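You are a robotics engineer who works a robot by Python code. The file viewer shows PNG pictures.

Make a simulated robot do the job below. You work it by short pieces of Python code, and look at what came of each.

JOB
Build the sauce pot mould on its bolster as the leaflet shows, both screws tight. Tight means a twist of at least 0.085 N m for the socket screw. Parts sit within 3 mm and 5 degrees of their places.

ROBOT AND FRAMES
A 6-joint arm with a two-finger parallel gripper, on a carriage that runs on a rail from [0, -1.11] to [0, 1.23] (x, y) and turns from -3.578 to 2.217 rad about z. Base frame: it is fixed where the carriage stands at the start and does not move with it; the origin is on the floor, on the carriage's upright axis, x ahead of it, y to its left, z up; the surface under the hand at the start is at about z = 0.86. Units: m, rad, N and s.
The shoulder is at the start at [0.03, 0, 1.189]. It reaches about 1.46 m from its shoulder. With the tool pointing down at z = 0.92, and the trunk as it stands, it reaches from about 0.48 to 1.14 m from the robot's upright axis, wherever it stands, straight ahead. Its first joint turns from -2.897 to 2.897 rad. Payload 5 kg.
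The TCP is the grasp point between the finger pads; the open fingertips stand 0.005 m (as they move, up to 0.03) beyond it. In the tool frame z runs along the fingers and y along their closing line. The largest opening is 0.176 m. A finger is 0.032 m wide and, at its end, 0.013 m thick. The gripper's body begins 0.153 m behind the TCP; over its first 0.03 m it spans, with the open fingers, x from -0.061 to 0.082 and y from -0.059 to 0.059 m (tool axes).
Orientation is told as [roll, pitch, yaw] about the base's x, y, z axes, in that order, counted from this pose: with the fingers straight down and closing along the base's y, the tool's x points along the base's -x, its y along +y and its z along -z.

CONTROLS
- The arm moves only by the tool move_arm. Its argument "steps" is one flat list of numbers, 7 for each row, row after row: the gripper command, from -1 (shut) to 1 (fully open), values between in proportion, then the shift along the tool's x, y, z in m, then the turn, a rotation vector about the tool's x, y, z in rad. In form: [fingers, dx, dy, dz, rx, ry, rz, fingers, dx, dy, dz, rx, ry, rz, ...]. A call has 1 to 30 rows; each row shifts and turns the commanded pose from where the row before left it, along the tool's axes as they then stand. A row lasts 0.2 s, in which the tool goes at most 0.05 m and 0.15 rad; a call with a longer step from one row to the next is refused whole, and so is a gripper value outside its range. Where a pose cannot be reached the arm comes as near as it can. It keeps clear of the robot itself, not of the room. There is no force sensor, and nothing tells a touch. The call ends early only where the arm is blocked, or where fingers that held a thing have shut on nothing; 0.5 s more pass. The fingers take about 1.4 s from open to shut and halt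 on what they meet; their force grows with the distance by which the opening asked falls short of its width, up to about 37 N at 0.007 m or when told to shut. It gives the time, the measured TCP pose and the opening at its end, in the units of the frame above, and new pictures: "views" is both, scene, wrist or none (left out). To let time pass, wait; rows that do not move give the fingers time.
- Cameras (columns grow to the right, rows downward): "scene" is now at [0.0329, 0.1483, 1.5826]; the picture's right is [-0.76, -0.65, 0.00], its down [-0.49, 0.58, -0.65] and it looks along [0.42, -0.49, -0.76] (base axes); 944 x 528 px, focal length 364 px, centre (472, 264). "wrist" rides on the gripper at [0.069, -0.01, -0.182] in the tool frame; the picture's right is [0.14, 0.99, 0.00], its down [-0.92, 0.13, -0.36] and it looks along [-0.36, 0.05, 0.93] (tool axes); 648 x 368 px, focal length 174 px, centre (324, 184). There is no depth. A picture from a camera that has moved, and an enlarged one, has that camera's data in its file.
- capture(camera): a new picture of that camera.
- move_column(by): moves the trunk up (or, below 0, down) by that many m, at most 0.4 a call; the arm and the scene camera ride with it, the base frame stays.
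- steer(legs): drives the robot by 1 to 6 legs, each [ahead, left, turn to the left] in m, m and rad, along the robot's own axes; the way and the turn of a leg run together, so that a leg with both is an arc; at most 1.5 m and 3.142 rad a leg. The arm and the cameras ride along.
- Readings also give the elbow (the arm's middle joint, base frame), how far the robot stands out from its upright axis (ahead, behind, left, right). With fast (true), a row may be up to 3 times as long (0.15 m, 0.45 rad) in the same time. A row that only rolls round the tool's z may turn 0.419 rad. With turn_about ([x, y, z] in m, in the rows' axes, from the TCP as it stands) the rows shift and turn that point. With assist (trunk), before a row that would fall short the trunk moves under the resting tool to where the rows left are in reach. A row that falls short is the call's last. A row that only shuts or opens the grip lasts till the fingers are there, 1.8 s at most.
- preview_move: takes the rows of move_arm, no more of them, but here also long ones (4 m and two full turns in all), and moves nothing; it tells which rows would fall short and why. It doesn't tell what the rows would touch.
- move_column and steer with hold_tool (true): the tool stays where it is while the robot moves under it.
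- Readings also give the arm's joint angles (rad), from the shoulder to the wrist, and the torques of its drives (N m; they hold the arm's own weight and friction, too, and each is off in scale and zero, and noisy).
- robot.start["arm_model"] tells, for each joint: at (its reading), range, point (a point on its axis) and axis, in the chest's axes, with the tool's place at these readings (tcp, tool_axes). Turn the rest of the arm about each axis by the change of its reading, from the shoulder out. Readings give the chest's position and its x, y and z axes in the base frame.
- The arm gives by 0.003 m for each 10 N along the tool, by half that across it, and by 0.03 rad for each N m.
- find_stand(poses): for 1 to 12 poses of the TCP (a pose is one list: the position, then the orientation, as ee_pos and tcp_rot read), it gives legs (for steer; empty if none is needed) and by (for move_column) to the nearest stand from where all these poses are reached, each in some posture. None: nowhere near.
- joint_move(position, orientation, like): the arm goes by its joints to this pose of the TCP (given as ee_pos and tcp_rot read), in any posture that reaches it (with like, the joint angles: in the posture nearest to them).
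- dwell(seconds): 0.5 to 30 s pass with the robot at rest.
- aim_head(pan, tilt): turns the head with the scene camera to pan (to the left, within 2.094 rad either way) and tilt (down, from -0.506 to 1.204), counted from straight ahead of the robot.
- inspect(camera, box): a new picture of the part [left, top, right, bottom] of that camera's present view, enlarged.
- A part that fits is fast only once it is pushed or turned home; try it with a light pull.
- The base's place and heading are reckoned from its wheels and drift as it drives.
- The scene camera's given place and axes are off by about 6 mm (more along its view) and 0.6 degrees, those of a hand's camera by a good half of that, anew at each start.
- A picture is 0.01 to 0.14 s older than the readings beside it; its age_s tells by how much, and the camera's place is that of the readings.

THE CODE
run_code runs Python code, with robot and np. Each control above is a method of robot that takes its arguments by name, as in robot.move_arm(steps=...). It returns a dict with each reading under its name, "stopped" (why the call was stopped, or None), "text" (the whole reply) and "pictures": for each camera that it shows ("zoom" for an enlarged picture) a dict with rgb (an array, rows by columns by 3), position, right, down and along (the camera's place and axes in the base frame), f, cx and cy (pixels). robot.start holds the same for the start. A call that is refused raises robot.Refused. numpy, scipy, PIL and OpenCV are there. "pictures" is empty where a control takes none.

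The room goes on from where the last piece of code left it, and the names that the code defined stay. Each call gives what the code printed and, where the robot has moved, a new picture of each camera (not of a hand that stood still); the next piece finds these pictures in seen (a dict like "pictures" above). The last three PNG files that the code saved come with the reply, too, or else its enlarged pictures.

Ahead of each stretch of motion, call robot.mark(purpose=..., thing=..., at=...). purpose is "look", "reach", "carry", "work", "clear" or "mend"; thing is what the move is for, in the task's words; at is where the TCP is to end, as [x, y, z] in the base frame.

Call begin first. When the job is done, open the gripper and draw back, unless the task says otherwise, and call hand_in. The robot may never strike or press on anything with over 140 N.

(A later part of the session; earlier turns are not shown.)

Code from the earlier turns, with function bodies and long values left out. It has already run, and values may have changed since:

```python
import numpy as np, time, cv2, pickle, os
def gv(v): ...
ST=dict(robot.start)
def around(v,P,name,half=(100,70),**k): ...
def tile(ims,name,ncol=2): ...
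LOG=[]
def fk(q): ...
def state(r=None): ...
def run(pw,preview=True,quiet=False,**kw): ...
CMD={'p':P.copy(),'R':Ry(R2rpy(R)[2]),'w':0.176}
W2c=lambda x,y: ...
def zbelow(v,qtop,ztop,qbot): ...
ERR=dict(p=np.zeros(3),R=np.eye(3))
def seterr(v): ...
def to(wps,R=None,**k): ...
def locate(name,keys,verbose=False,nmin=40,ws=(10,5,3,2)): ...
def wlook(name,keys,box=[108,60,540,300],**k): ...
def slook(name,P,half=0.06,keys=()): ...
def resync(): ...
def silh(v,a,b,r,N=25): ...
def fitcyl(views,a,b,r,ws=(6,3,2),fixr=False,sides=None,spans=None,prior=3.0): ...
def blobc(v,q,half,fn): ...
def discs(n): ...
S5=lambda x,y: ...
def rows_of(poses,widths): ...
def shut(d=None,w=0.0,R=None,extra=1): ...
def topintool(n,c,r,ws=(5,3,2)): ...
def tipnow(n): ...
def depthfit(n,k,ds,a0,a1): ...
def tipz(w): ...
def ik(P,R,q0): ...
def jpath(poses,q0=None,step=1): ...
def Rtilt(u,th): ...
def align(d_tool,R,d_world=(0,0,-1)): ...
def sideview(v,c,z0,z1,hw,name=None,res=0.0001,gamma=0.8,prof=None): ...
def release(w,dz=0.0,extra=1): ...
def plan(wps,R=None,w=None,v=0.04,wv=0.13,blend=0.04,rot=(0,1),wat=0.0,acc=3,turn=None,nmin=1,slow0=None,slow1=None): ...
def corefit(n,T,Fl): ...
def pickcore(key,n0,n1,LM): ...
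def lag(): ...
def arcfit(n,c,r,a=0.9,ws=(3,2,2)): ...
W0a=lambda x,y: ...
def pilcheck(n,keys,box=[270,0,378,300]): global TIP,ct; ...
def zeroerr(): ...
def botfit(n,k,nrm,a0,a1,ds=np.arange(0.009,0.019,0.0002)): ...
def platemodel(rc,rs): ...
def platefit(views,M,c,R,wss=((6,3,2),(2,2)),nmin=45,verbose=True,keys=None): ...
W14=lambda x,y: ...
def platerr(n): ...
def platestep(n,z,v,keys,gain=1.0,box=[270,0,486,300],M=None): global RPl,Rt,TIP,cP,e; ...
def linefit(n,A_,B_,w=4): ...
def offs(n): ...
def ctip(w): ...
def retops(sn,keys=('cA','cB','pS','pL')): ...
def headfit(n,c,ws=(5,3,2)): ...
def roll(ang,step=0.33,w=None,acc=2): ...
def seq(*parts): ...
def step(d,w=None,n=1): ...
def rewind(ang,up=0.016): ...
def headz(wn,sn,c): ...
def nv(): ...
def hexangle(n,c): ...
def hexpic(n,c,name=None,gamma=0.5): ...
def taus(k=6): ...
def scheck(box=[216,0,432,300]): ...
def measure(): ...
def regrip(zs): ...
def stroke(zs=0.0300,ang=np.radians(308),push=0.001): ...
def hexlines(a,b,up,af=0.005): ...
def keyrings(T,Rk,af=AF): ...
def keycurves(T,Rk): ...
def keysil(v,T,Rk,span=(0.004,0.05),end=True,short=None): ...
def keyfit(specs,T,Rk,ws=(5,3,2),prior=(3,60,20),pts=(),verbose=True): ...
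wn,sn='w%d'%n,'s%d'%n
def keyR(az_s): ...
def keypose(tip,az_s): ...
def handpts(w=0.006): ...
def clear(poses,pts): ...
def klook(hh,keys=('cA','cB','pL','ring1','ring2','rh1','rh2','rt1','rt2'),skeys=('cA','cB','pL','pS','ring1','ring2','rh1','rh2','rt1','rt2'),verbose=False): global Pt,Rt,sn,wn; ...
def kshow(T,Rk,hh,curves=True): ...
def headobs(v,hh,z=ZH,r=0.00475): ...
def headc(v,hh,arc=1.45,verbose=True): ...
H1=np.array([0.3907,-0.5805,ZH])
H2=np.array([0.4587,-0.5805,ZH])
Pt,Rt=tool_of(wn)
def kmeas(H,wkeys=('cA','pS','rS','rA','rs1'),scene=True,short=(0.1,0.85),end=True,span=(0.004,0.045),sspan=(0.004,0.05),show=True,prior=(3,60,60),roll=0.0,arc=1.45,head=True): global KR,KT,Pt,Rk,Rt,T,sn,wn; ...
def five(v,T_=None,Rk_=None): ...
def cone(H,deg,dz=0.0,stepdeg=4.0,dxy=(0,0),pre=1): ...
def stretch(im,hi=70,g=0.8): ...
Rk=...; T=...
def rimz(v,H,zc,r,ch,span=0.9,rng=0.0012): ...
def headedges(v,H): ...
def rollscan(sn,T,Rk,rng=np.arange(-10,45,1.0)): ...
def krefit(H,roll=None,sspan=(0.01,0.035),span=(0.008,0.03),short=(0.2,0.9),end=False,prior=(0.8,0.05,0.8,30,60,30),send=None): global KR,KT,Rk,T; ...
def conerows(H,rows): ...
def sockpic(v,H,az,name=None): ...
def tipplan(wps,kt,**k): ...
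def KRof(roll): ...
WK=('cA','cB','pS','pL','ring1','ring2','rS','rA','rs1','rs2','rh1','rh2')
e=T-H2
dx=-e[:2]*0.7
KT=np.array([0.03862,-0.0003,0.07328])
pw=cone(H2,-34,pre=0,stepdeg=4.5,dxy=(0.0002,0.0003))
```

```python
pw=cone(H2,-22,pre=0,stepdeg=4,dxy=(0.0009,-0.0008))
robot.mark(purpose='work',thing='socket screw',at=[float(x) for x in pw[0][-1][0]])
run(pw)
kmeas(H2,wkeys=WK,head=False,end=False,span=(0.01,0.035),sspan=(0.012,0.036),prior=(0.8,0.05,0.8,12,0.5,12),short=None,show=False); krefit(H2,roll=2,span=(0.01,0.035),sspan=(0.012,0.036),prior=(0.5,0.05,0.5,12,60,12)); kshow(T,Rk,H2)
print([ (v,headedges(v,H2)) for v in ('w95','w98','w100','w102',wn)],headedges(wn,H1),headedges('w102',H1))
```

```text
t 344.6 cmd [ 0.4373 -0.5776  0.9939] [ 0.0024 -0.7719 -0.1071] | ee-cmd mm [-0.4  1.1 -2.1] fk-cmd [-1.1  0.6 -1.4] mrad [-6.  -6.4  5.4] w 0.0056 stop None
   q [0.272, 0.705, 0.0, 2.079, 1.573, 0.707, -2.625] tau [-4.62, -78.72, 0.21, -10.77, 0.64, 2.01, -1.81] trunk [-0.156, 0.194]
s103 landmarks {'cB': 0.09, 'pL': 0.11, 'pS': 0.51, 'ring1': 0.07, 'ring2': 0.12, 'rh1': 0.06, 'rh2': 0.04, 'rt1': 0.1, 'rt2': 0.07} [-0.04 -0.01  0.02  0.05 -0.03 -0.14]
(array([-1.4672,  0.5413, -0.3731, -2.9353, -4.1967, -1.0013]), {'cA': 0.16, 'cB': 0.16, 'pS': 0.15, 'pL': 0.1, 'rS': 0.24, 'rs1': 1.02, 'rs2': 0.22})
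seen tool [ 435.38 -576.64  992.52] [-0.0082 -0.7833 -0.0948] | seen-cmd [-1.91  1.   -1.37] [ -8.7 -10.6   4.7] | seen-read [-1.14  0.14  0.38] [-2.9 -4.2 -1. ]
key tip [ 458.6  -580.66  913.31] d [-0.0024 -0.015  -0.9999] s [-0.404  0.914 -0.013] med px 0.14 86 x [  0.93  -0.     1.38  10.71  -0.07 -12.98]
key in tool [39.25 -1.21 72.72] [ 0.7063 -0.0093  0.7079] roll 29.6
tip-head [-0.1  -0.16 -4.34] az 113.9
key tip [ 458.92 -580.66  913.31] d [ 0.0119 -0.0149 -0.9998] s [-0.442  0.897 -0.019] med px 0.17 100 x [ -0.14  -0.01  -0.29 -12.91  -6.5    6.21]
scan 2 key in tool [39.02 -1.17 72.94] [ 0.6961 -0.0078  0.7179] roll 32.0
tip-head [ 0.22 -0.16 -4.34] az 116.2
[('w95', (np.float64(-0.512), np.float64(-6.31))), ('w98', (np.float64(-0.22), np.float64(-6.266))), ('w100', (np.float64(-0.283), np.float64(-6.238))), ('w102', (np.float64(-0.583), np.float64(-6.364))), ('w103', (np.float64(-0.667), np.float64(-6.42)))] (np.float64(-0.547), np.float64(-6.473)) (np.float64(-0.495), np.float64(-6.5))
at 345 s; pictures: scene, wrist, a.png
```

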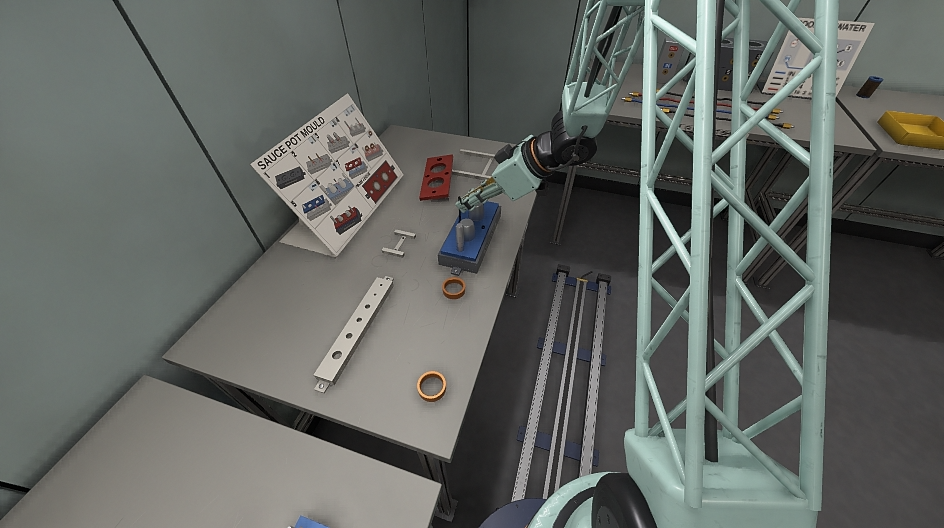

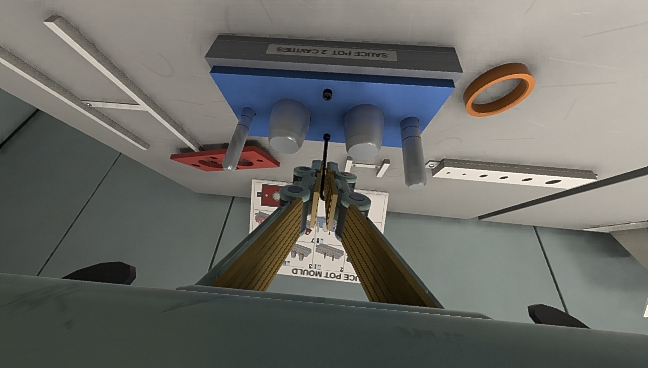

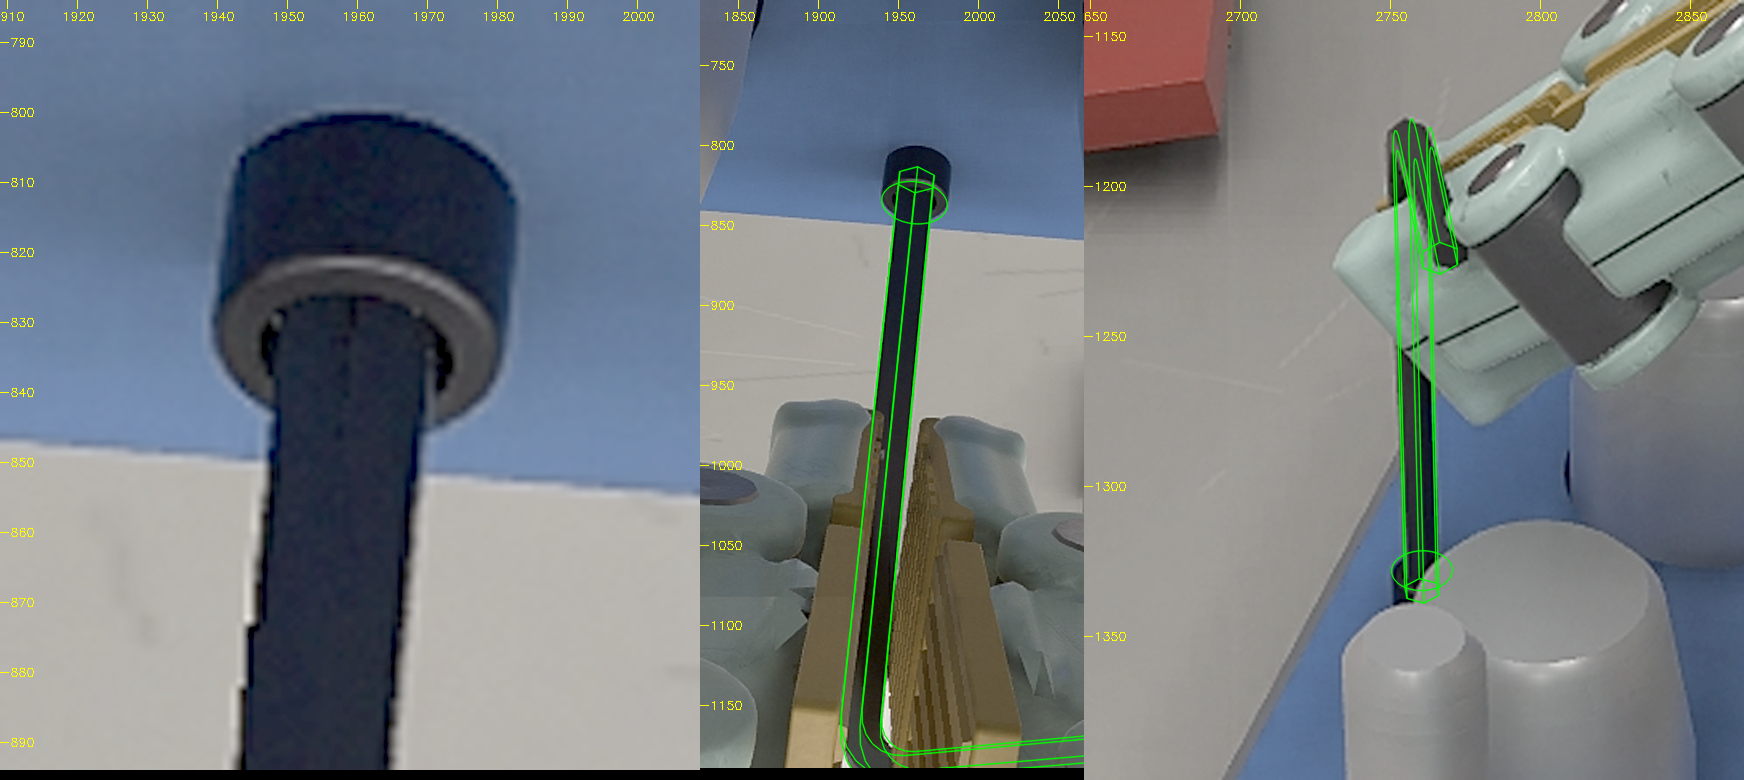

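```python
Tq=taus(2); state()
KT=np.array([0.0392,-0.0011,0.0728]); KR=KRof(34.5)
kmeas(H2,wkeys=('cA','cB','pS','pL','ring1'),head=False,end=False,span=(0.01,0.035),sspan=(0.012,0.036),prior=(0.8,0.05,0.8,12,0.5,12),short=None,show=False); krefit(H2,roll=0,span=(0.01,0.035),sspan=(0.012,0.036),short=(0.15,0.8),prior=(0.5,0.05,0.5,12,60,12)); 
tile([around(sn,T+[0,0,0.075],None,half=(50,60),gamma=0.6,s=6,curves=keycurves(T,Rk)),around(sn,T+[0,0,0.075],None,half=(50,60),gamma=0.6,s=6),around('s97',H1+[0,0,0.071],None,half=(50,60),gamma=0.6,s=6)],'a.png',3)
```

```text
[[ -4.6   -83.37    1.01  -17.56   -1.04    2.27   -0.1     5.6    -2.641]
 [ -4.74  -82.59    0.81  -15.3    -0.74    2.13   -0.58    5.6    -2.646]]
mean [ -4.67   -82.98     0.91   -16.43    -0.89     2.2     -0.34     5.6     -2.6435] twist 0.617 +- 0.23999999999999996
t 345.6 cmd [ 0.4373 -0.5776  0.9939] [ 0.0024 -0.7719 -0.1071] | ee-cmd mm [-0.8  1.5 -2.2] fk-cmd [-0.9  1.4 -1.6] mrad [-11.5 -11.2   2.2] w 0.0056 stop None
   q [0.272, 0.705, 0.0, 2.086, 1.593, 0.709, -2.646] tau [-4.74, -82.59, 0.81, -15.3, -0.74, 2.13, -0.58] trunk [-0.156, 0.194]
s104 landmarks {'cB': 0.07, 'pL': 0.07, 'pS': 0.2, 'ring1': 0.04, 'ring2': 0.04, 'rh1': 0.01, 'rh2': 0.02, 'rt1': 0.05, 'rt2': 0.07} [ 0.02 -0.    0.01  0.   -0.02 -0.06]
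(array([-1.1501, -0.1515,  0.4687,  0.6692,  0.0307, -0.723 ]), {'cA': 0.24, 'cB': 0.28, 'pS': 0.09, 'pL': 0.08})
seen tool [ 435.28 -576.39  992.47] [-0.0114 -0.7841 -0.0964] | seen-cmd [-2.02  1.25 -1.42] [-11.1 -11.1   0.9] | seen-read [-1.16 -0.22  0.46] [ 0.7  0.  -0.7]
key tip [ 458.55 -580.65  913.25] d [-0.0052 -0.0177 -0.9998] s [-0.477  0.879 -0.013] med px 0.13 86 x [-0.02 -0.    0.09  9.67  0.07  5.57]
key in tool [39.25 -1.17 72.75] [ 0.7085 -0.0101  0.7057] roll 34.5
tip-head [-0.15 -0.15 -4.4 ] az 118.5
key tip [ 458.76 -580.65  913.26] d [ 0.0033 -0.0177 -0.9998] s [-0.489  0.872 -0.017] med px 0.21 103 x [ -0.1   -0.    -0.18  -7.45 -13.01   4.09]
scan 0 key in tool [39.1  -1.15 72.9 ] [ 0.7025 -0.0092  0.7116] roll 35.2
tip-head [ 0.06 -0.15 -4.39] az 119.3
at 346 s; pictures: scene, wrist, a.png
```

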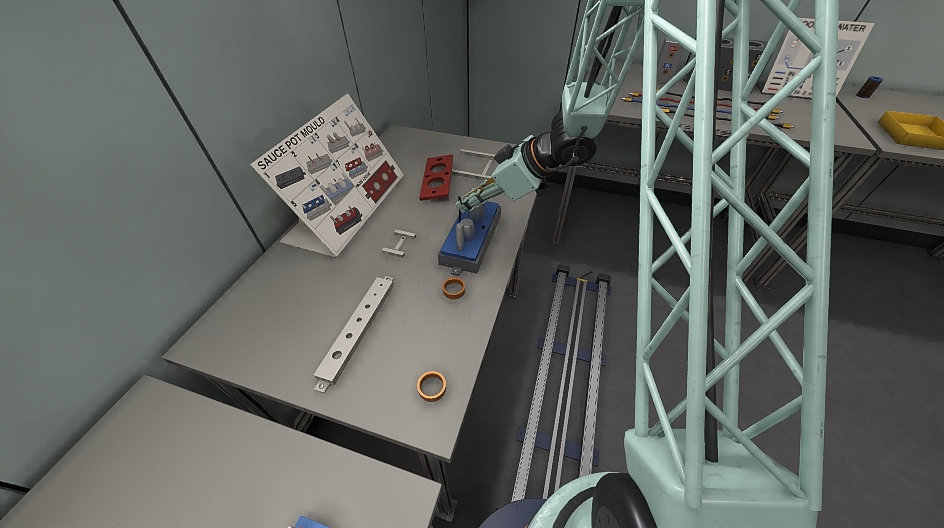

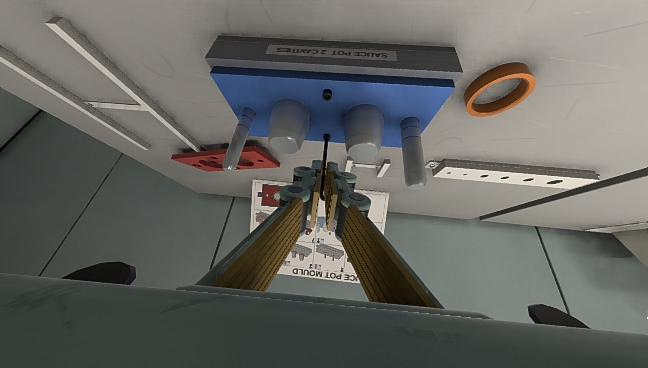

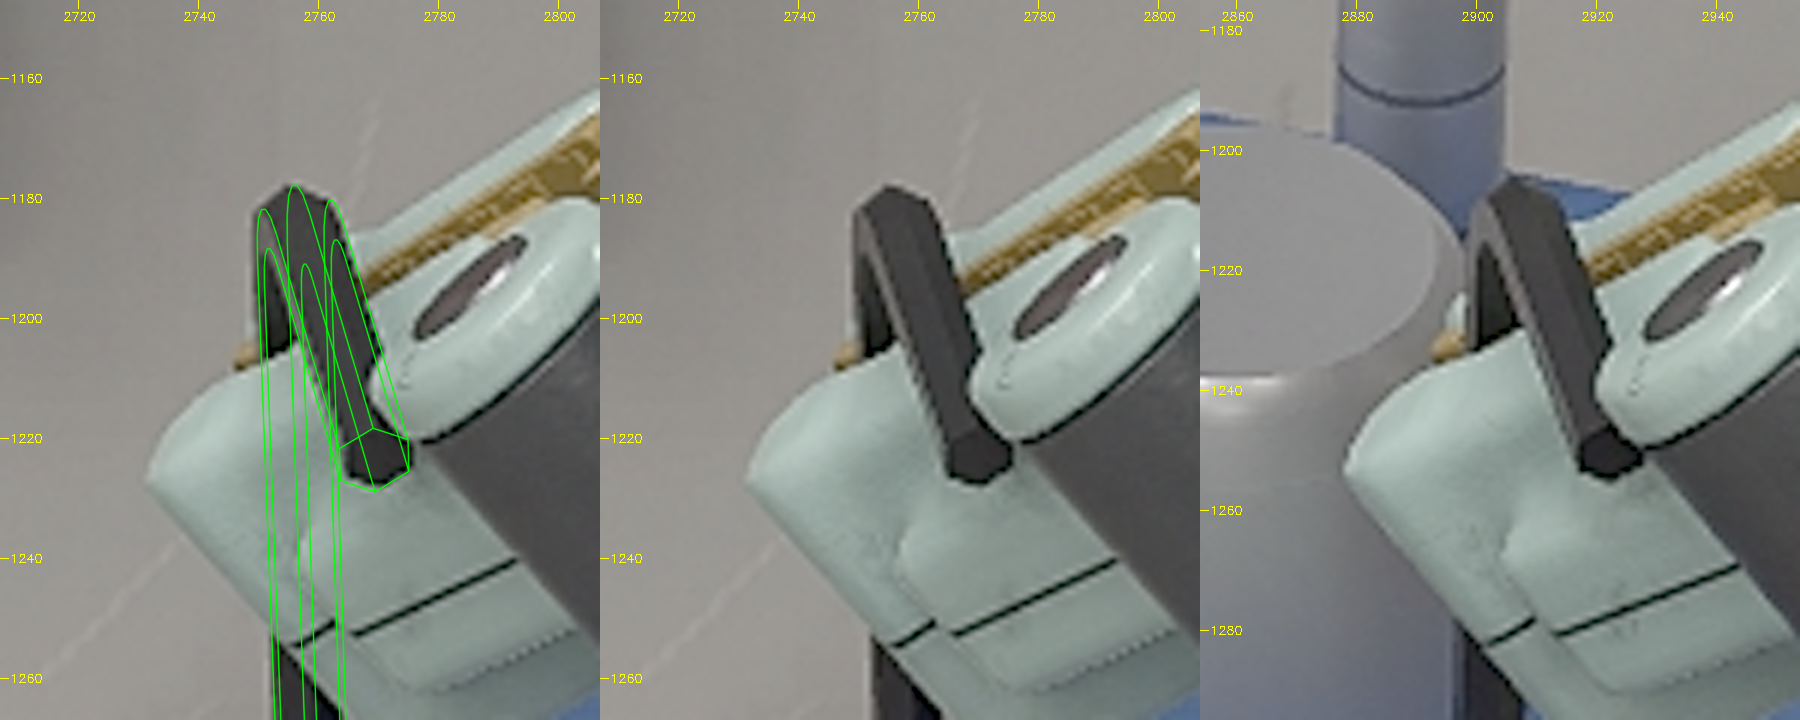

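```python
Tq=taus(3)
P_,R_,J_=fk(ST['joint angles']); tip=P_+R_@KT
Jt=np.vstack([J_[:3]+np.cross(J_[3:].T,tip-P_).T,J_[3:]]); print(np.round(Jt,3))
# gravity model of the wrist from free-air readings
free=[l for l in LOG if l['t'] in (298.7,300.1,307.8,309.1,323.1,324.2,334.4,335.6,295.8,289.7,283.5,277.0,271.1,264.5,251.8)]
def reg(q,j):
    P,R,J=fk(q); g=np.array([0,0,1.]); a=J[3:,j]
    return [1,J[2,j],np.cross(a,R[:,2])@g,np.cross(a,R[:,0])@g]
ext={}
for j in (4,5):
    A=np.array([reg(l['joint angles'],j) for l in free]); b=np.array([l['joint torques'][j] for l in free]); x=np.linalg.lstsq(A,b,rcond=1e-2)[0]
    ext[j]=Tq[:,j].mean()-np.dot(reg(ST['joint angles'],j),x); print(j,x,(A@x-b).std(),ext[j])
ext[0]=Tq[:,0].mean()+4.05; ext[6]=Tq[:,6].mean()+0.957; print(ext)
A=np.array([[Jt[0,j],Jt[1,j],Jt[2,j],-Jt[5,j]] for j in (0,4,5,6)]); b=np.array([ext[j] for j in (0,4,5,6)]); sd=np.array([0.3,0.1,0.1,0.035])
Aw=np.vstack([A/sd[:,None],[0,0,1/3.,0]]); x=np.linalg.lstsq(Aw,np.r_[b/sd,0],rcond=None)[0]; print('F,Mcw',x,np.sqrt(np.diag(np.linalg.inv(Aw.T@Aw))))
```

```text
[[ -5.32  -81.38    0.38  -14.46   -0.07    2.05   -1.02    5.6    -2.641]
 [ -5.23  -82.3     0.56  -13.8    -0.07    1.95   -1.17    5.6    -2.634]
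 [ -4.87  -82.99    0.7   -15.19   -0.47    2.22   -0.67    5.6    -2.635]]
mean [ -5.14   -82.2233   0.5467 -14.4833  -0.2033   2.0733  -0.9533   5.6     -2.6367] twist 0.003666666666666707 +- 0.14813657362192648
[[-0.664 -0.078  0.    -0.21   0.077  0.296  0.003]
 [-0.444  0.264  0.     0.711 -0.209  0.169  0.039]
 [-0.    -0.762 -0.    -0.307  0.082  0.224 -0.001]
 [ 0.     0.959  0.     0.959  0.098  0.252  0.7  ]
 [ 0.     0.283  0.     0.283 -0.333 -0.903 -0.078]
 [-1.     0.     0.     0.    -0.938  0.347 -0.71 ]]
4 [-0.5776  1.3945  4.1866  0.1073] 0.08291728105111554 -0.6501305754113218
5 [ 0.0851  0.8268  2.483  -0.034 ] 0.06585752690023869 0.2767091920042013
{4: np.float64(-0.6501305754113218), 5: np.float64(0.2767091920042013), 0: np.float64(-1.0900000000000007), 6: np.float64(0.003666666666666707)}
F,Mcw [-0.1005  2.308  -0.5448 -0.1218] [0.5468 0.3921 0.7398 0.0443]
at 347 s; pictures: scene, wrist
```

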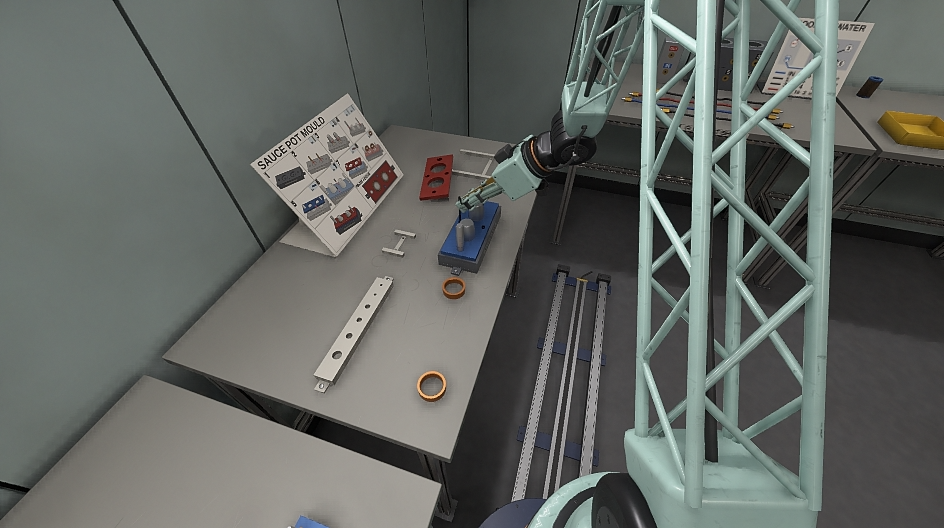

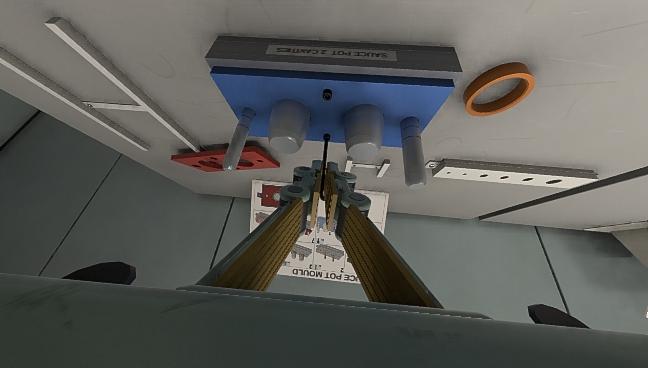

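```python
pw=cone(H2,-5,pre=0,stepdeg=2,dxy=(0.0,-0.0007))
robot.mark(purpose='work',thing='socket screw',at=[float(x) for x in pw[0][-1][0]])
run(pw)
KT=np.array([0.0392,-0.0005,0.0728]); KR=KRof(35.5)
kmeas(H2,wkeys=('cA','cB','pS','pL','ring1'),head=False,end=False,span=(0.01,0.035),sspan=(0.012,0.036),prior=(0.8,0.05,0.8,12,0.5,12),short=None,show=False); krefit(H2,roll=0,span=(0.01,0.035),sspan=(0.012,0.036),short=(0.15,0.8),prior=(0.5,0.05,0.5,12,60,12)); 
tile([around(sn,T+[0,0,0.075],None,half=(50,60),gamma=0.6,s=6,curves=keycurves(T,Rk)),around(sn,T+[0,0,0.075],None,half=(50,60),gamma=0.6,s=6),around('s97',H1+[0,0,0.071],None,half=(50,60),gamma=0.6,s=6)],'a.png',3)
```

```text
t 348.4 cmd [ 0.4377 -0.5763  0.9939] [ 0.0009 -0.7711 -0.1927] | ee-cmd mm [-2.1  2.4 -0.5] fk-cmd [-1.1  1.3 -0.9] mrad [-3.1 -7.3  8.4] w 0.0056 stop None
   q [0.258, 0.691, 0.0, 2.122, 1.7, 0.677, -2.67] tau [-3.11, -79.59, 0.86, -11.77, -0.44, 1.72, -0.98] trunk [-0.156, 0.194]
s105 landmarks {'cB': 0.06, 'pL': 0.07, 'pS': 0.04, 'ring1': 0.03, 'ring2': 0.02, 'rh1': 0.05, 'rh2': 0.02, 'rt1': 0.05, 'rt2': 0.03} [-0.07 -0.08 -0.04  0.01  0.03 -0.07]
(array([-0.5419, -0.4736, -0.6517,  0.7083, -0.2251, -1.2053]), {'cA': 0.16, 'cB': 0.26, 'pS': 0.17, 'pL': 0.13})
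seen tool [ 435.58 -575.08  992.57] [ 0.     -0.779  -0.1847] | seen-cmd [-2.16  1.23 -1.32] [-2.1 -7.7  7.4] | seen-read [-0.55 -0.62 -0.63] [ 0.7 -0.2 -1.2]
key tip [ 458.54 -580.65  913.22] d [-0.0067 -0.0104 -0.9999] s [-0.421  0.907 -0.007] med px 0.2 86 x [-0.82 -0.    0.17  7.6   0.07  8.74]
key in tool [38.96 -1.26 73.04] [ 0.7058 -0.0115  0.7083] roll 35.5
tip-head [-0.16 -0.15 -4.43] az 114.9
key tip [ 458.87 -580.69  913.22] d [ 0.007  -0.0122 -0.9999] s [-0.428  0.904 -0.014] med px 0.25 104 x [ -0.18  -0.    -0.28 -11.72  -7.02   7.42]
scan 0 key in tool [38.72 -1.24 73.27] [ 0.696  -0.0107  0.718 ] roll 35.9
tip-head [ 0.17 -0.19 -4.43] az 115.3
at 348 s; pictures: scene, wrist, a.png
```

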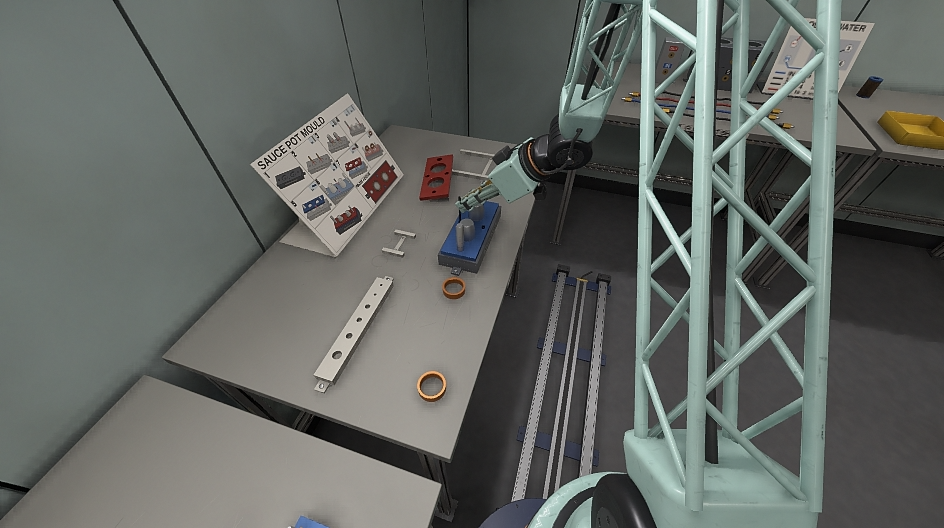

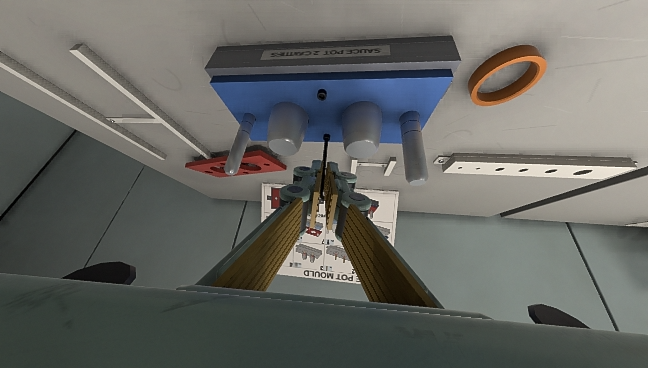

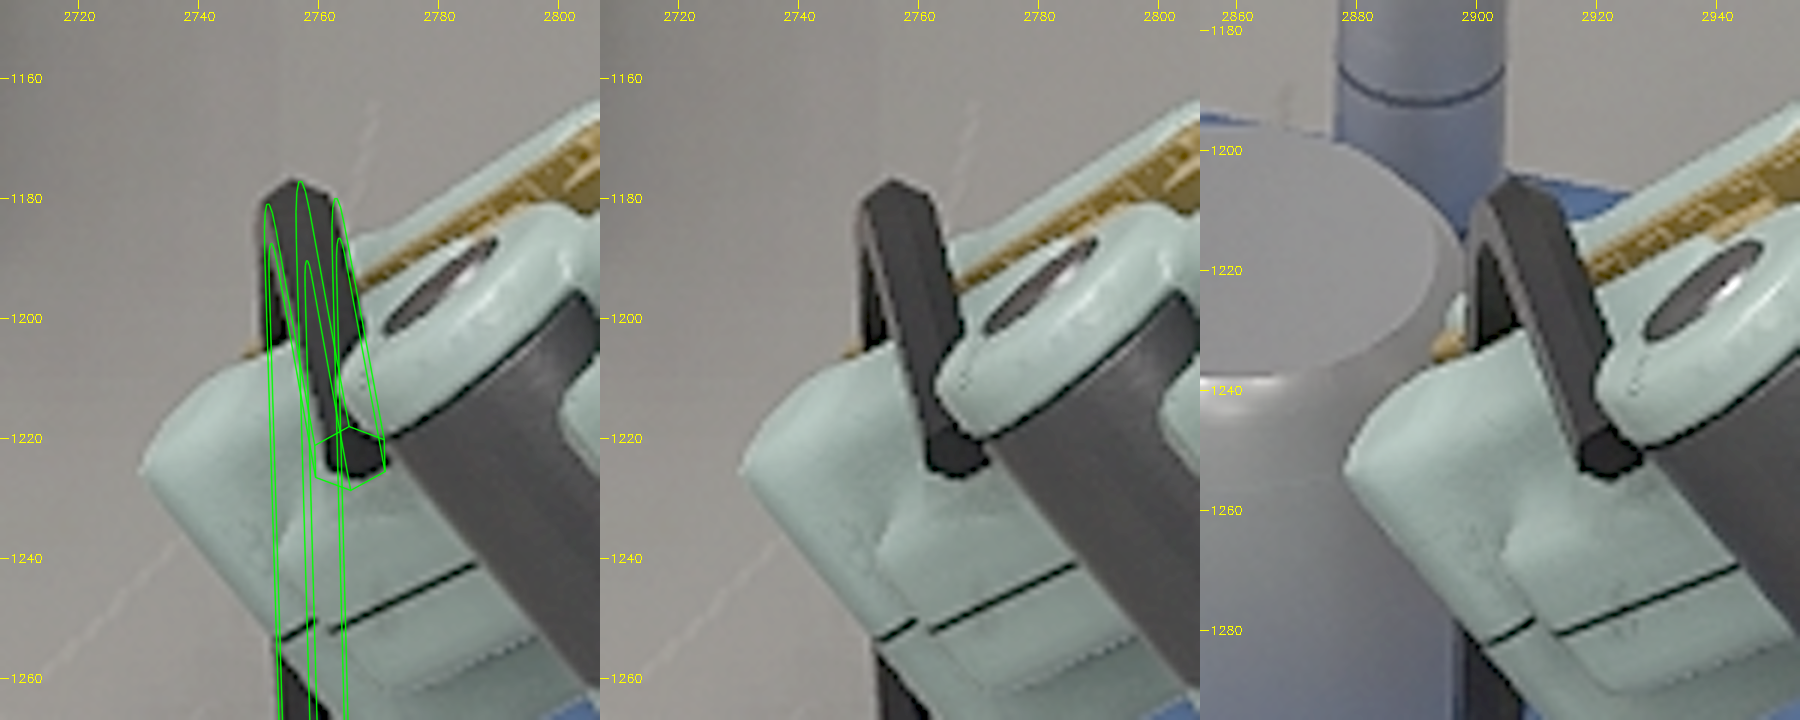

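```python
Tq=taus(3)
def wrench(ls):
    q=np.mean([l['joint angles'] for l in ls],0); tq=np.mean([l['joint torques'] for l in ls],0)
    P_,R_,J_=fk(q); tip=P_+R_@KT; Jt=np.vstack([J_[:3]+np.cross(J_[3:].T,tip-P_).T,J_[3:]]); ext={}
    for j in (4,5):
        A=np.array([reg(l['joint angles'],j) for l in free]); b=np.array([l['joint torques'][j] for l in free]); x=np.linalg.lstsq(A,b,rcond=1e-2)[0]; ext[j]=tq[j]-np.dot(reg(q,j),x)
    ext[0]=tq[0]+4.05; ext[6]=tq[6]+0.957
    A=np.array([[Jt[0,j],Jt[1,j],Jt[2,j],-Jt[5,j]] for j in (0,4,5,6)]); b=np.array([ext[j] for j in (0,4,5,6)]); sd=np.array([0.3,0.1,0.1,0.035])
    Aw=np.vstack([A/sd[:,None],[0,0,1/3.,0]]); x=np.linalg.lstsq(Aw,np.r_[b/sd,0],rcond=None)[0]; print(ls[0]['t'],'ext',np.round(b,2),'F,Mcw',np.round(x,3))
for ts in ((315.1,315.6,316.1),(319.8,),(329.5,330.0),(339.9,),(342.5,)): wrench([l for l in LOG if l['t'] in ts])
wrench(LOG[-3:]); wrench(LOG[-2:])
```

```text
[[ -4.01  -81.33    0.75  -14.59   -0.69    1.79   -0.58    5.6    -2.686]
 [ -4.28  -81.35    0.84  -13.8    -0.45    1.68   -0.94    5.6    -2.681]
 [ -4.19  -81.3     0.76  -14.24   -0.59    1.87   -0.67    5.6    -2.681]]
mean [ -4.16   -81.3267   0.7833 -14.21    -0.5767   1.78    -0.73     5.6     -2.6827] twist 0.22699999999999998 +- 0.10816653826391967
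315.1 ext [ 1.01 -0.44 -0.53  0.03] F,Mcw [-1.664  0.24  -1.015  0.011]
319.8 ext [-0.6  -0.46 -0.21  0.23] F,Mcw [-0.828  3.668  1.678  0.171]
329.5 ext [ 2.06 -0.73 -1.04  0.17] F,Mcw [-4.408  2.64   0.011  0.123]
339.9 ext [ 2.11  0.29  0.33 -0.03] F,Mcw [-1.641 -2.191  5.021 -0.032]
342.5 ext [ 0.39 -1.   -0.13  0.08] F,Mcw [-1.938  1.893 -1.866 -0.025]
348.9 ext [-0.11 -0.9  -0.06  0.23] F,Mcw [-2.628  4.456  0.989  0.105]
349.4 ext [-0.19 -0.84 -0.07  0.15] F,Mcw [-2.224  3.836  0.662  0.028]
at 350 s; pictures: scene, wrist
```

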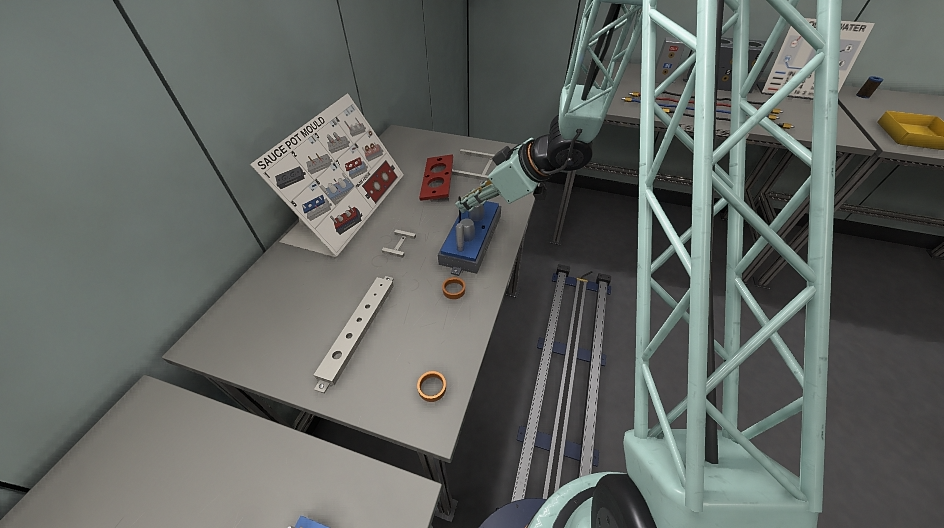

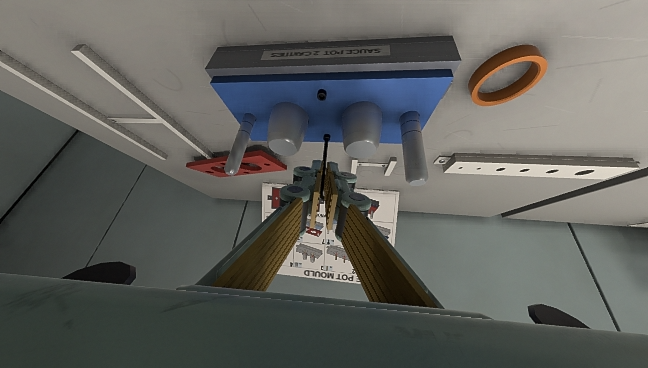

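```python
pw=cone(H2,-15,pre=0,stepdeg=3,dxy=(0.0005,-0.0011)); jpath(pw[0],step=3)
robot.mark(purpose='work',thing='socket screw',at=[float(x) for x in pw[0][-1][0]])
run(pw)
Tq=taus(2); wrench(LOG[-2:]); wrench(LOG[-1:])
KT=np.array([0.0392,-0.0005,0.0728]); KR=KRof(39)
kmeas(H2,wkeys=('cA','cB','pS','pL','ring1'),head=False,end=False,span=(0.01,0.035),sspan=(0.012,0.032),prior=(0.8,0.05,0.8,12,0.5,12),short=None,show=False)
tile([around(sn,T+[0,0,0.075],None,half=(50,60),gamma=0.6,s=6,curves=keycurves(T,Rk)),around(sn,T+[0,0,0.075],None,half=(50,60),gamma=0.6,s=6),around(wn,T+[0,0,0.035],None,half=(120,240),gamma=0.6,s=1.5)],'a.png',3)
```

```text
[ 0.438 -0.577  0.994] [ 0.25  0.69  0.    2.12  1.72  0.66 -2.66]
[ 0.439 -0.574  0.994] [ 0.22  0.67  0.    2.19  1.95  0.62 -2.76]
[ 0.44  -0.572  0.994] [ 0.19  0.66  0.    2.23  2.14  0.61 -2.83]
t 351.8 cmd [ 0.4404 -0.5716  0.9939] [-0.0018 -0.7712 -0.4387] | ee-cmd mm [-3.6 21.  -0.3] fk-cmd [-3.4 20.7 -1.2] mrad [-2.4 -6.  36.7] w 0.0056 stop None
   q [0.195, 0.651, 0.0, 2.264, 2.129, 0.637, -2.868] tau [-4.18, -77.27, 0.6, -14.69, 1.2, 1.95, -1.48] trunk [-0.156, 0.194]
[[ -4.26  -76.27    0.63  -15.32   -0.1     1.89   -0.96    5.6    -2.866]
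 [ -4.39  -76.42    0.08  -15.9     0.03    1.96   -1.      5.6    -2.866]]
mean [ -4.325 -76.345   0.355 -15.61   -0.035   1.925  -0.98    5.6    -2.866] twist -0.02300000000000002 +- 0.020000000000000018
352.3 ext [-0.27  0.02 -0.05 -0.02] F,Mcw [ 0.69  -0.507 -1.127 -0.021]
352.8 ext [-0.34  0.09 -0.01 -0.04] F,Mcw [ 1.104 -1.016 -1.559 -0.032]
s106 landmarks {'cB': 0.05, 'pL': 0.02, 'ring1': 0.02, 'ring2': 0.02, 'rh1': 0.04, 'rh2': 0.0, 'rt1': 0.04, 'rt2': 0.05} [ 0.01  0.02 -0.03  0.01  0.02  0.02]
(array([-0.8524,  0.9477,  0.1271,  1.6258,  0.1704, -0.9937]), {'cA': 0.26, 'cB': 0.21, 'pS': 0.13, 'pL': 0.03})
seen tool [ 435.98 -551.45  993.04] [ 0.0009 -0.7798 -0.4055] | seen-cmd [-4.45 20.16 -0.85] [-1.8 -8.6 35.1] | seen-read [-0.93  0.92  0.  ] [ 1.6  0.2 -1. ]
key tip [ 461.   -564.71  913.7 ] d [ 0.0959 -0.1487 -0.9842] s [-0.264  0.949 -0.169] med px 0.22 49 x [ -4.54  -0.    -2.62 -53.8   -0.01 172.33]
key in tool [35.73 -2.38 76.25] [ 0.5877 -0.0995  0.803 ] roll 38.7
tip-head [ 2.3  15.79 -3.95] az 105.6
at 353 s; pictures: scene, wrist, a.png
```

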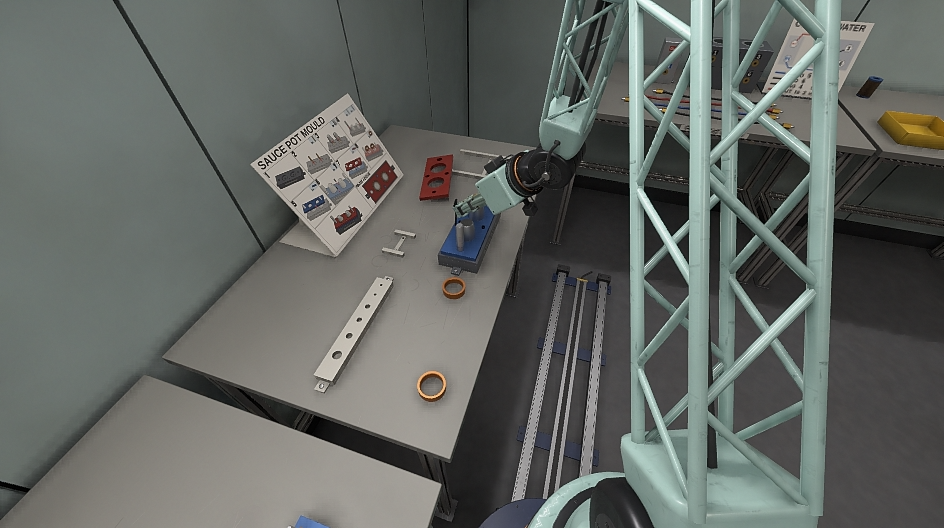

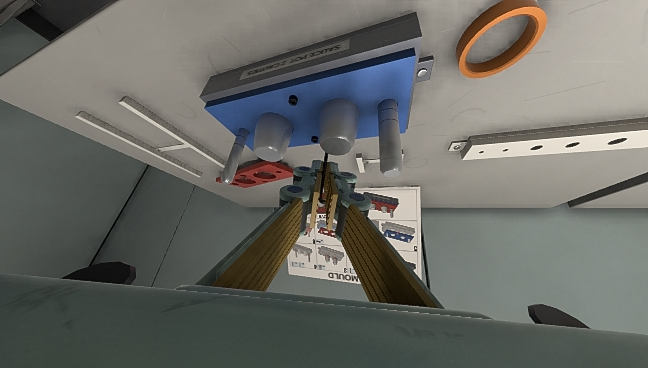

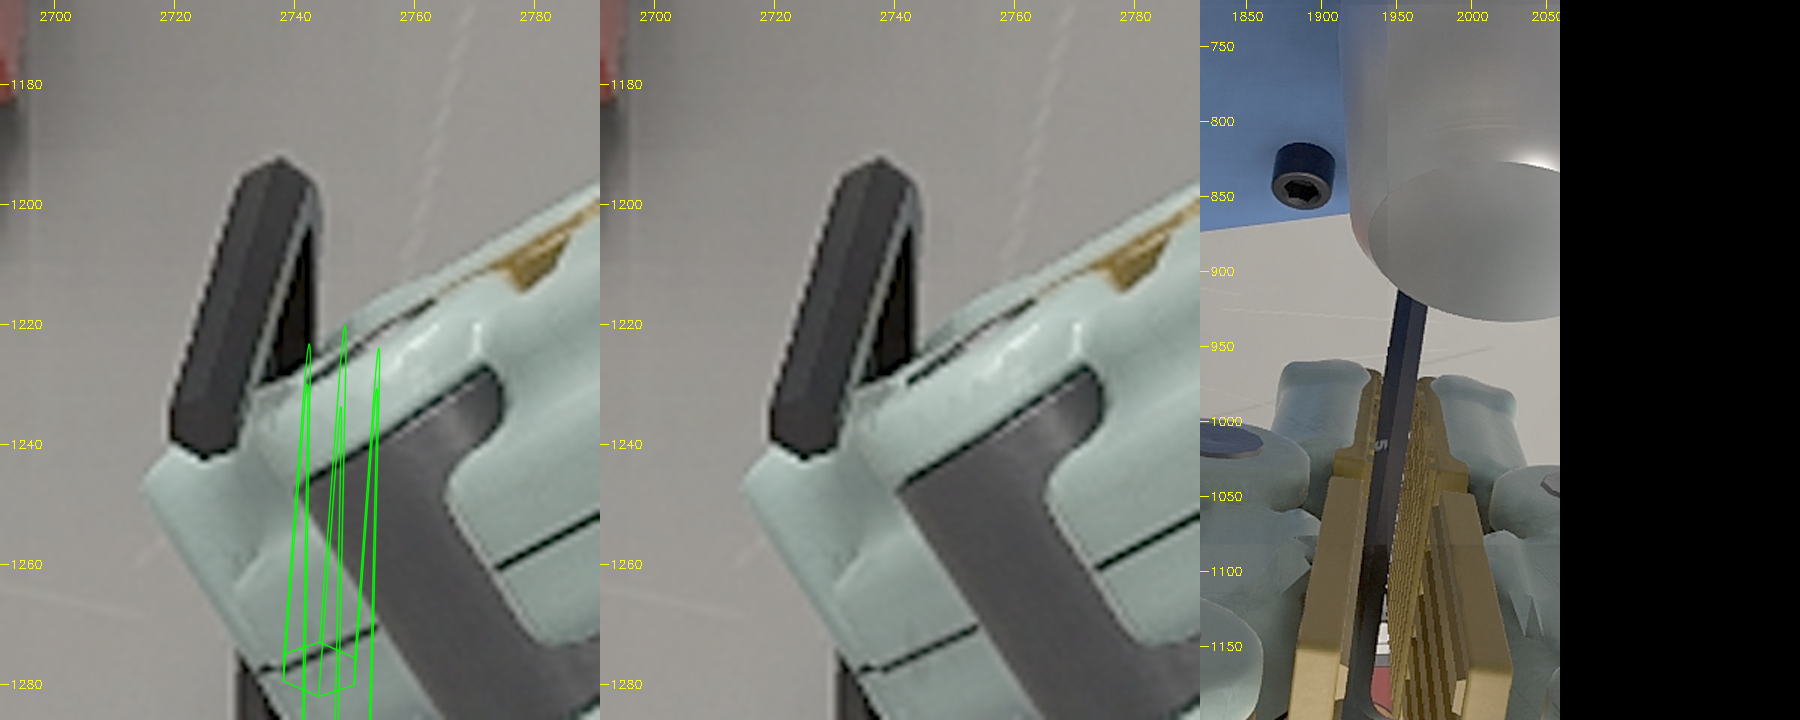

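```python
for l in LOG[-4:-1]: print(l['text'],'\n')
print(np.round(rows_of(*([p for p in pw[0]],pw[1])),4)[1:])
tile([around(sn,[0.45,-0.57,0.95],None,half=(200,170),gamma=0.7,s=2.5),around(wn,[0.44,-0.57,0.93],None,half=(330,280),gamma=0.7,s=1.3)],'a.png',2)
```

```text
t: 349.9
ee_pos: [0.4353, -0.5737, 0.9933]
tcp_rot: [-0.004, -0.779, -0.185]
width: 0.0056
joint angles: [0.258, 0.691, 0.0, 2.126, 1.712, 0.677, -2.681]
joint torques: [-4.19, -81.3, 0.76, -14.24, -0.59, 1.87, -0.67]
elbow: [0.1479, -0.3476, 1.6612]
trunk travel left (down, up): [-0.156, 0.194]
robot x, y, heading: [0.002, 0.1106, -1.014]
stands out: [1.299, 1.217, 0.832, 0.883]
chest position: [-0.0004, 0.1086, 1.1893]
chest axes: [[0.5304, -0.8477, -0.0002], [0.8477, 0.5304, 0.0], [0.0001, -0.0002, 1.0]]
head pan, tilt: [-0.25, 0.82] 

t: 351.8
ee_pos: [0.4368, -0.5506, 0.9936]
tcp_rot: [-0.001, -0.778, -0.406]
width: 0.0056
joint angles: [0.195, 0.651, 0.0, 2.264, 2.129, 0.637, -2.868]
joint torques: [-4.18, -77.27, 0.6, -14.69, 1.2, 1.95, -1.48]
elbow: [0.1706, -0.3183, 1.6782]
joints allow a turn about the tool's z of: [5.76, -0.175]
trunk travel left (down, up): [-0.156, 0.194]
robot x, y, heading: [0.002, 0.1109, -1.012]
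stands out: [1.299, 1.217, 0.832, 0.883]
chest position: [-0.0004, 0.1089, 1.1894]
chest axes: [[0.5307, -0.8475, -0.0002], [0.8475, 0.5307, 0.0001], [0.0, -0.0002, 1.0]]
head pan, tilt: [-0.25, 0.82] 

t: 352.3
ee_pos: [0.437, -0.5523, 0.9924]
tcp_rot: [0.0, -0.781, -0.405]
width: 0.0056
joint angles: [0.197, 0.651, 0.0, 2.262, 2.126, 0.639, -2.866]
joint torques: [-4.26, -76.27, 0.63, -15.32, -0.1, 1.89, -0.96]
elbow: [0.1677, -0.3184, 1.6793]
trunk travel left (down, up): [-0.156, 0.194]
robot x, y, heading: [0.002, 0.1106, -1.014]
stands out: [1.299, 1.217, 0.832, 0.883]
chest position: [-0.0005, 0.1088, 1.1893]
chest axes: [[0.5304, -0.8477, 0.0], [0.8477, 0.5304, 0.0], [0.0, 0.0, 1.0]]
head pan, tilt: [-0.25, 0.82] 

[[-1.      0.0008  0.0037 -0.0008  0.0229 -0.      0.0232]
 [-1.      0.0009  0.0045 -0.001   0.0286 -0.      0.029 ]
 [-1.      0.0009  0.0045 -0.0009  0.0287 -0.      0.029 ]
 [-1.      0.0008  0.0044 -0.0009  0.0288 -0.      0.0291]
 [-1.      0.0006  0.0035 -0.0007  0.0231 -0.      0.0234]
 [-1.      0.0002  0.0013 -0.0003  0.0087 -0.      0.0088]]
at 353 s; pictures: a.png
```

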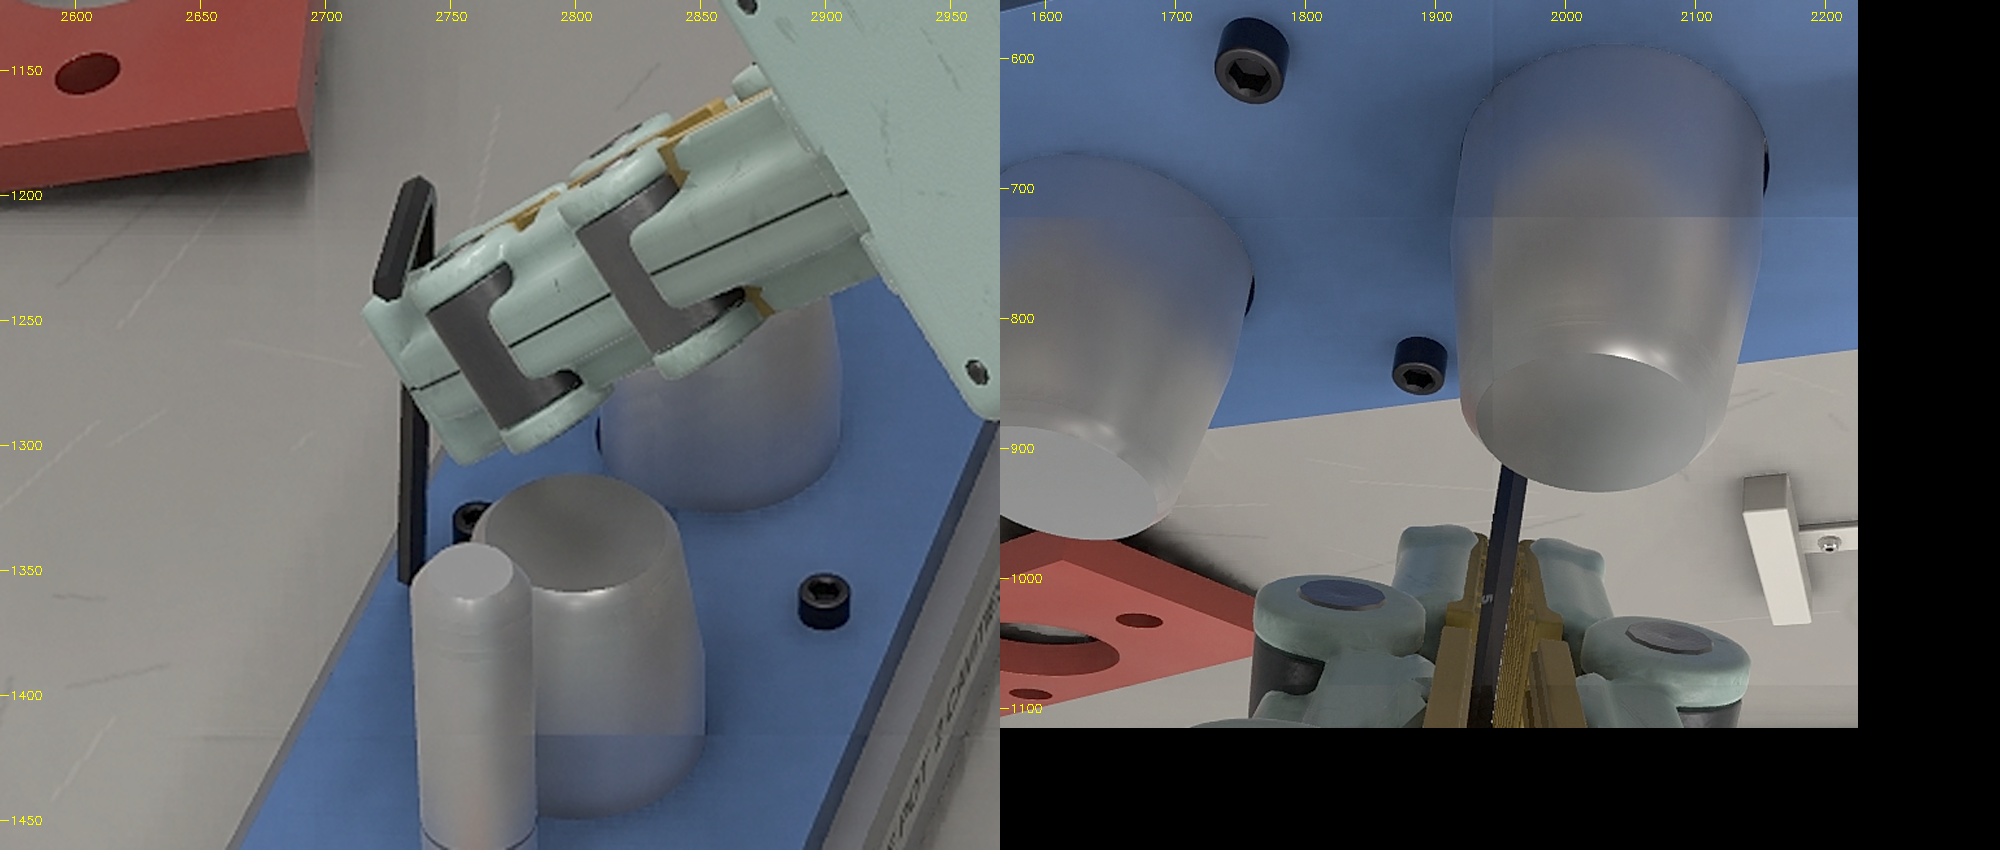

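```python
print(np.round([p for p,R in pw[0]],5))
for p,R in pw[0][::3]: print(np.round(R,4),np.round(R.T@R,4))
print(ERR['R'].T@ERR['R'], CMD['R'].T@CMD['R'])
for l in LOG[-45:]:
    if 'cmd' in l: print(l['t'],np.round(np.linalg.svd(l['cmd']['R'])[1],6))
```

```text
[[ 0.4383 -0.5771  0.9939]
 [ 0.4386 -0.5762  0.9939]
 [ 0.4389 -0.575   0.9939]
 [ 0.4394 -0.5739  0.9939]
 [ 0.4398 -0.5728  0.9939]
 [ 0.4403 -0.5719  0.9939]
 [ 0.4404 -0.5716  0.9939]]
[[ -3.3879  -0.6216   3.1207]
 [  1.7557   4.1626  -1.7183]
 [-12.3718   0.0459 -12.5623]] [[167.6219   8.8468 141.8292]
 [  8.8468  17.7156  -9.6686]
 [141.8292  -9.6686 170.5029]]
[[ -3.2189  -0.0411   2.9509]
 [  2.1589   4.0697  -2.1132]
 [-12.3714   0.0419 -12.5627]] [[168.0732   8.3999 141.3574]
 [  8.3999  16.5657  -9.248 ]
 [141.3574  -9.248  170.9947]]
[[ -3.0513   0.3954   2.7836]
 [  2.4338   3.9469  -2.3821]
 [-12.3714   0.0387 -12.5626]] [[168.2862   7.92   141.127 ]
 [  7.92    15.7355  -8.7879]
 [141.127   -8.7879 171.2419]]
[[ 17.2148 -12.4962   2.7955]
 [-12.4962  27.1751  -0.0313]
 [  2.7955  -0.0313 310.8737]] [[168.2862   7.92   141.127 ]
 [  7.92    15.7355  -8.7879]
 [141.127   -8.7879 171.2419]]
277.9 [1. 1. 1.]
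282.6 [1. 1. 1.]
283.5 [1. 1. 1.]
288.4 [1. 1. 1.]
289.7 [1. 1. 1.]
290.7 [1. 1. 1.]
294.8 [1. 1. 1.]
295.8 [1. 1. 1.]
298.7 [1. 1. 1.]
300.1 [1. 1. 1.]
301.3 [1. 1. 1.]
307.8 [1. 1. 1.]
309.1 [1. 1. 1.]
310.4 [1. 1. 1.]
312.5 [1. 1. 1.]
314.6 [1. 1. 1.]
317.7 [1. 1. 1.]
319.8 [1. 1. 1.]
323.1 [1. 1. 1.]
324.2 [1. 1. 1.]
327.3 [1.0001 1.0001 1.    ]
329.0 [1.0004 1.0003 1.0001]
334.4 [1.0013 1.0009 1.0004]
335.6 [1.0039 1.0028 1.0012]
337.1 [1.0119 1.0084 1.0035]
339.9 [1.0361 1.0236 1.0121]
342.5 [1.1121 1.0699 1.0395]
344.6 [1.3756 1.2212 1.1264]
348.4 [2.6028 1.8205 1.4298]
351.8 [17.6324  5.9697  2.9539]
at 353 s; pictures: none, as the robot has not moved
```

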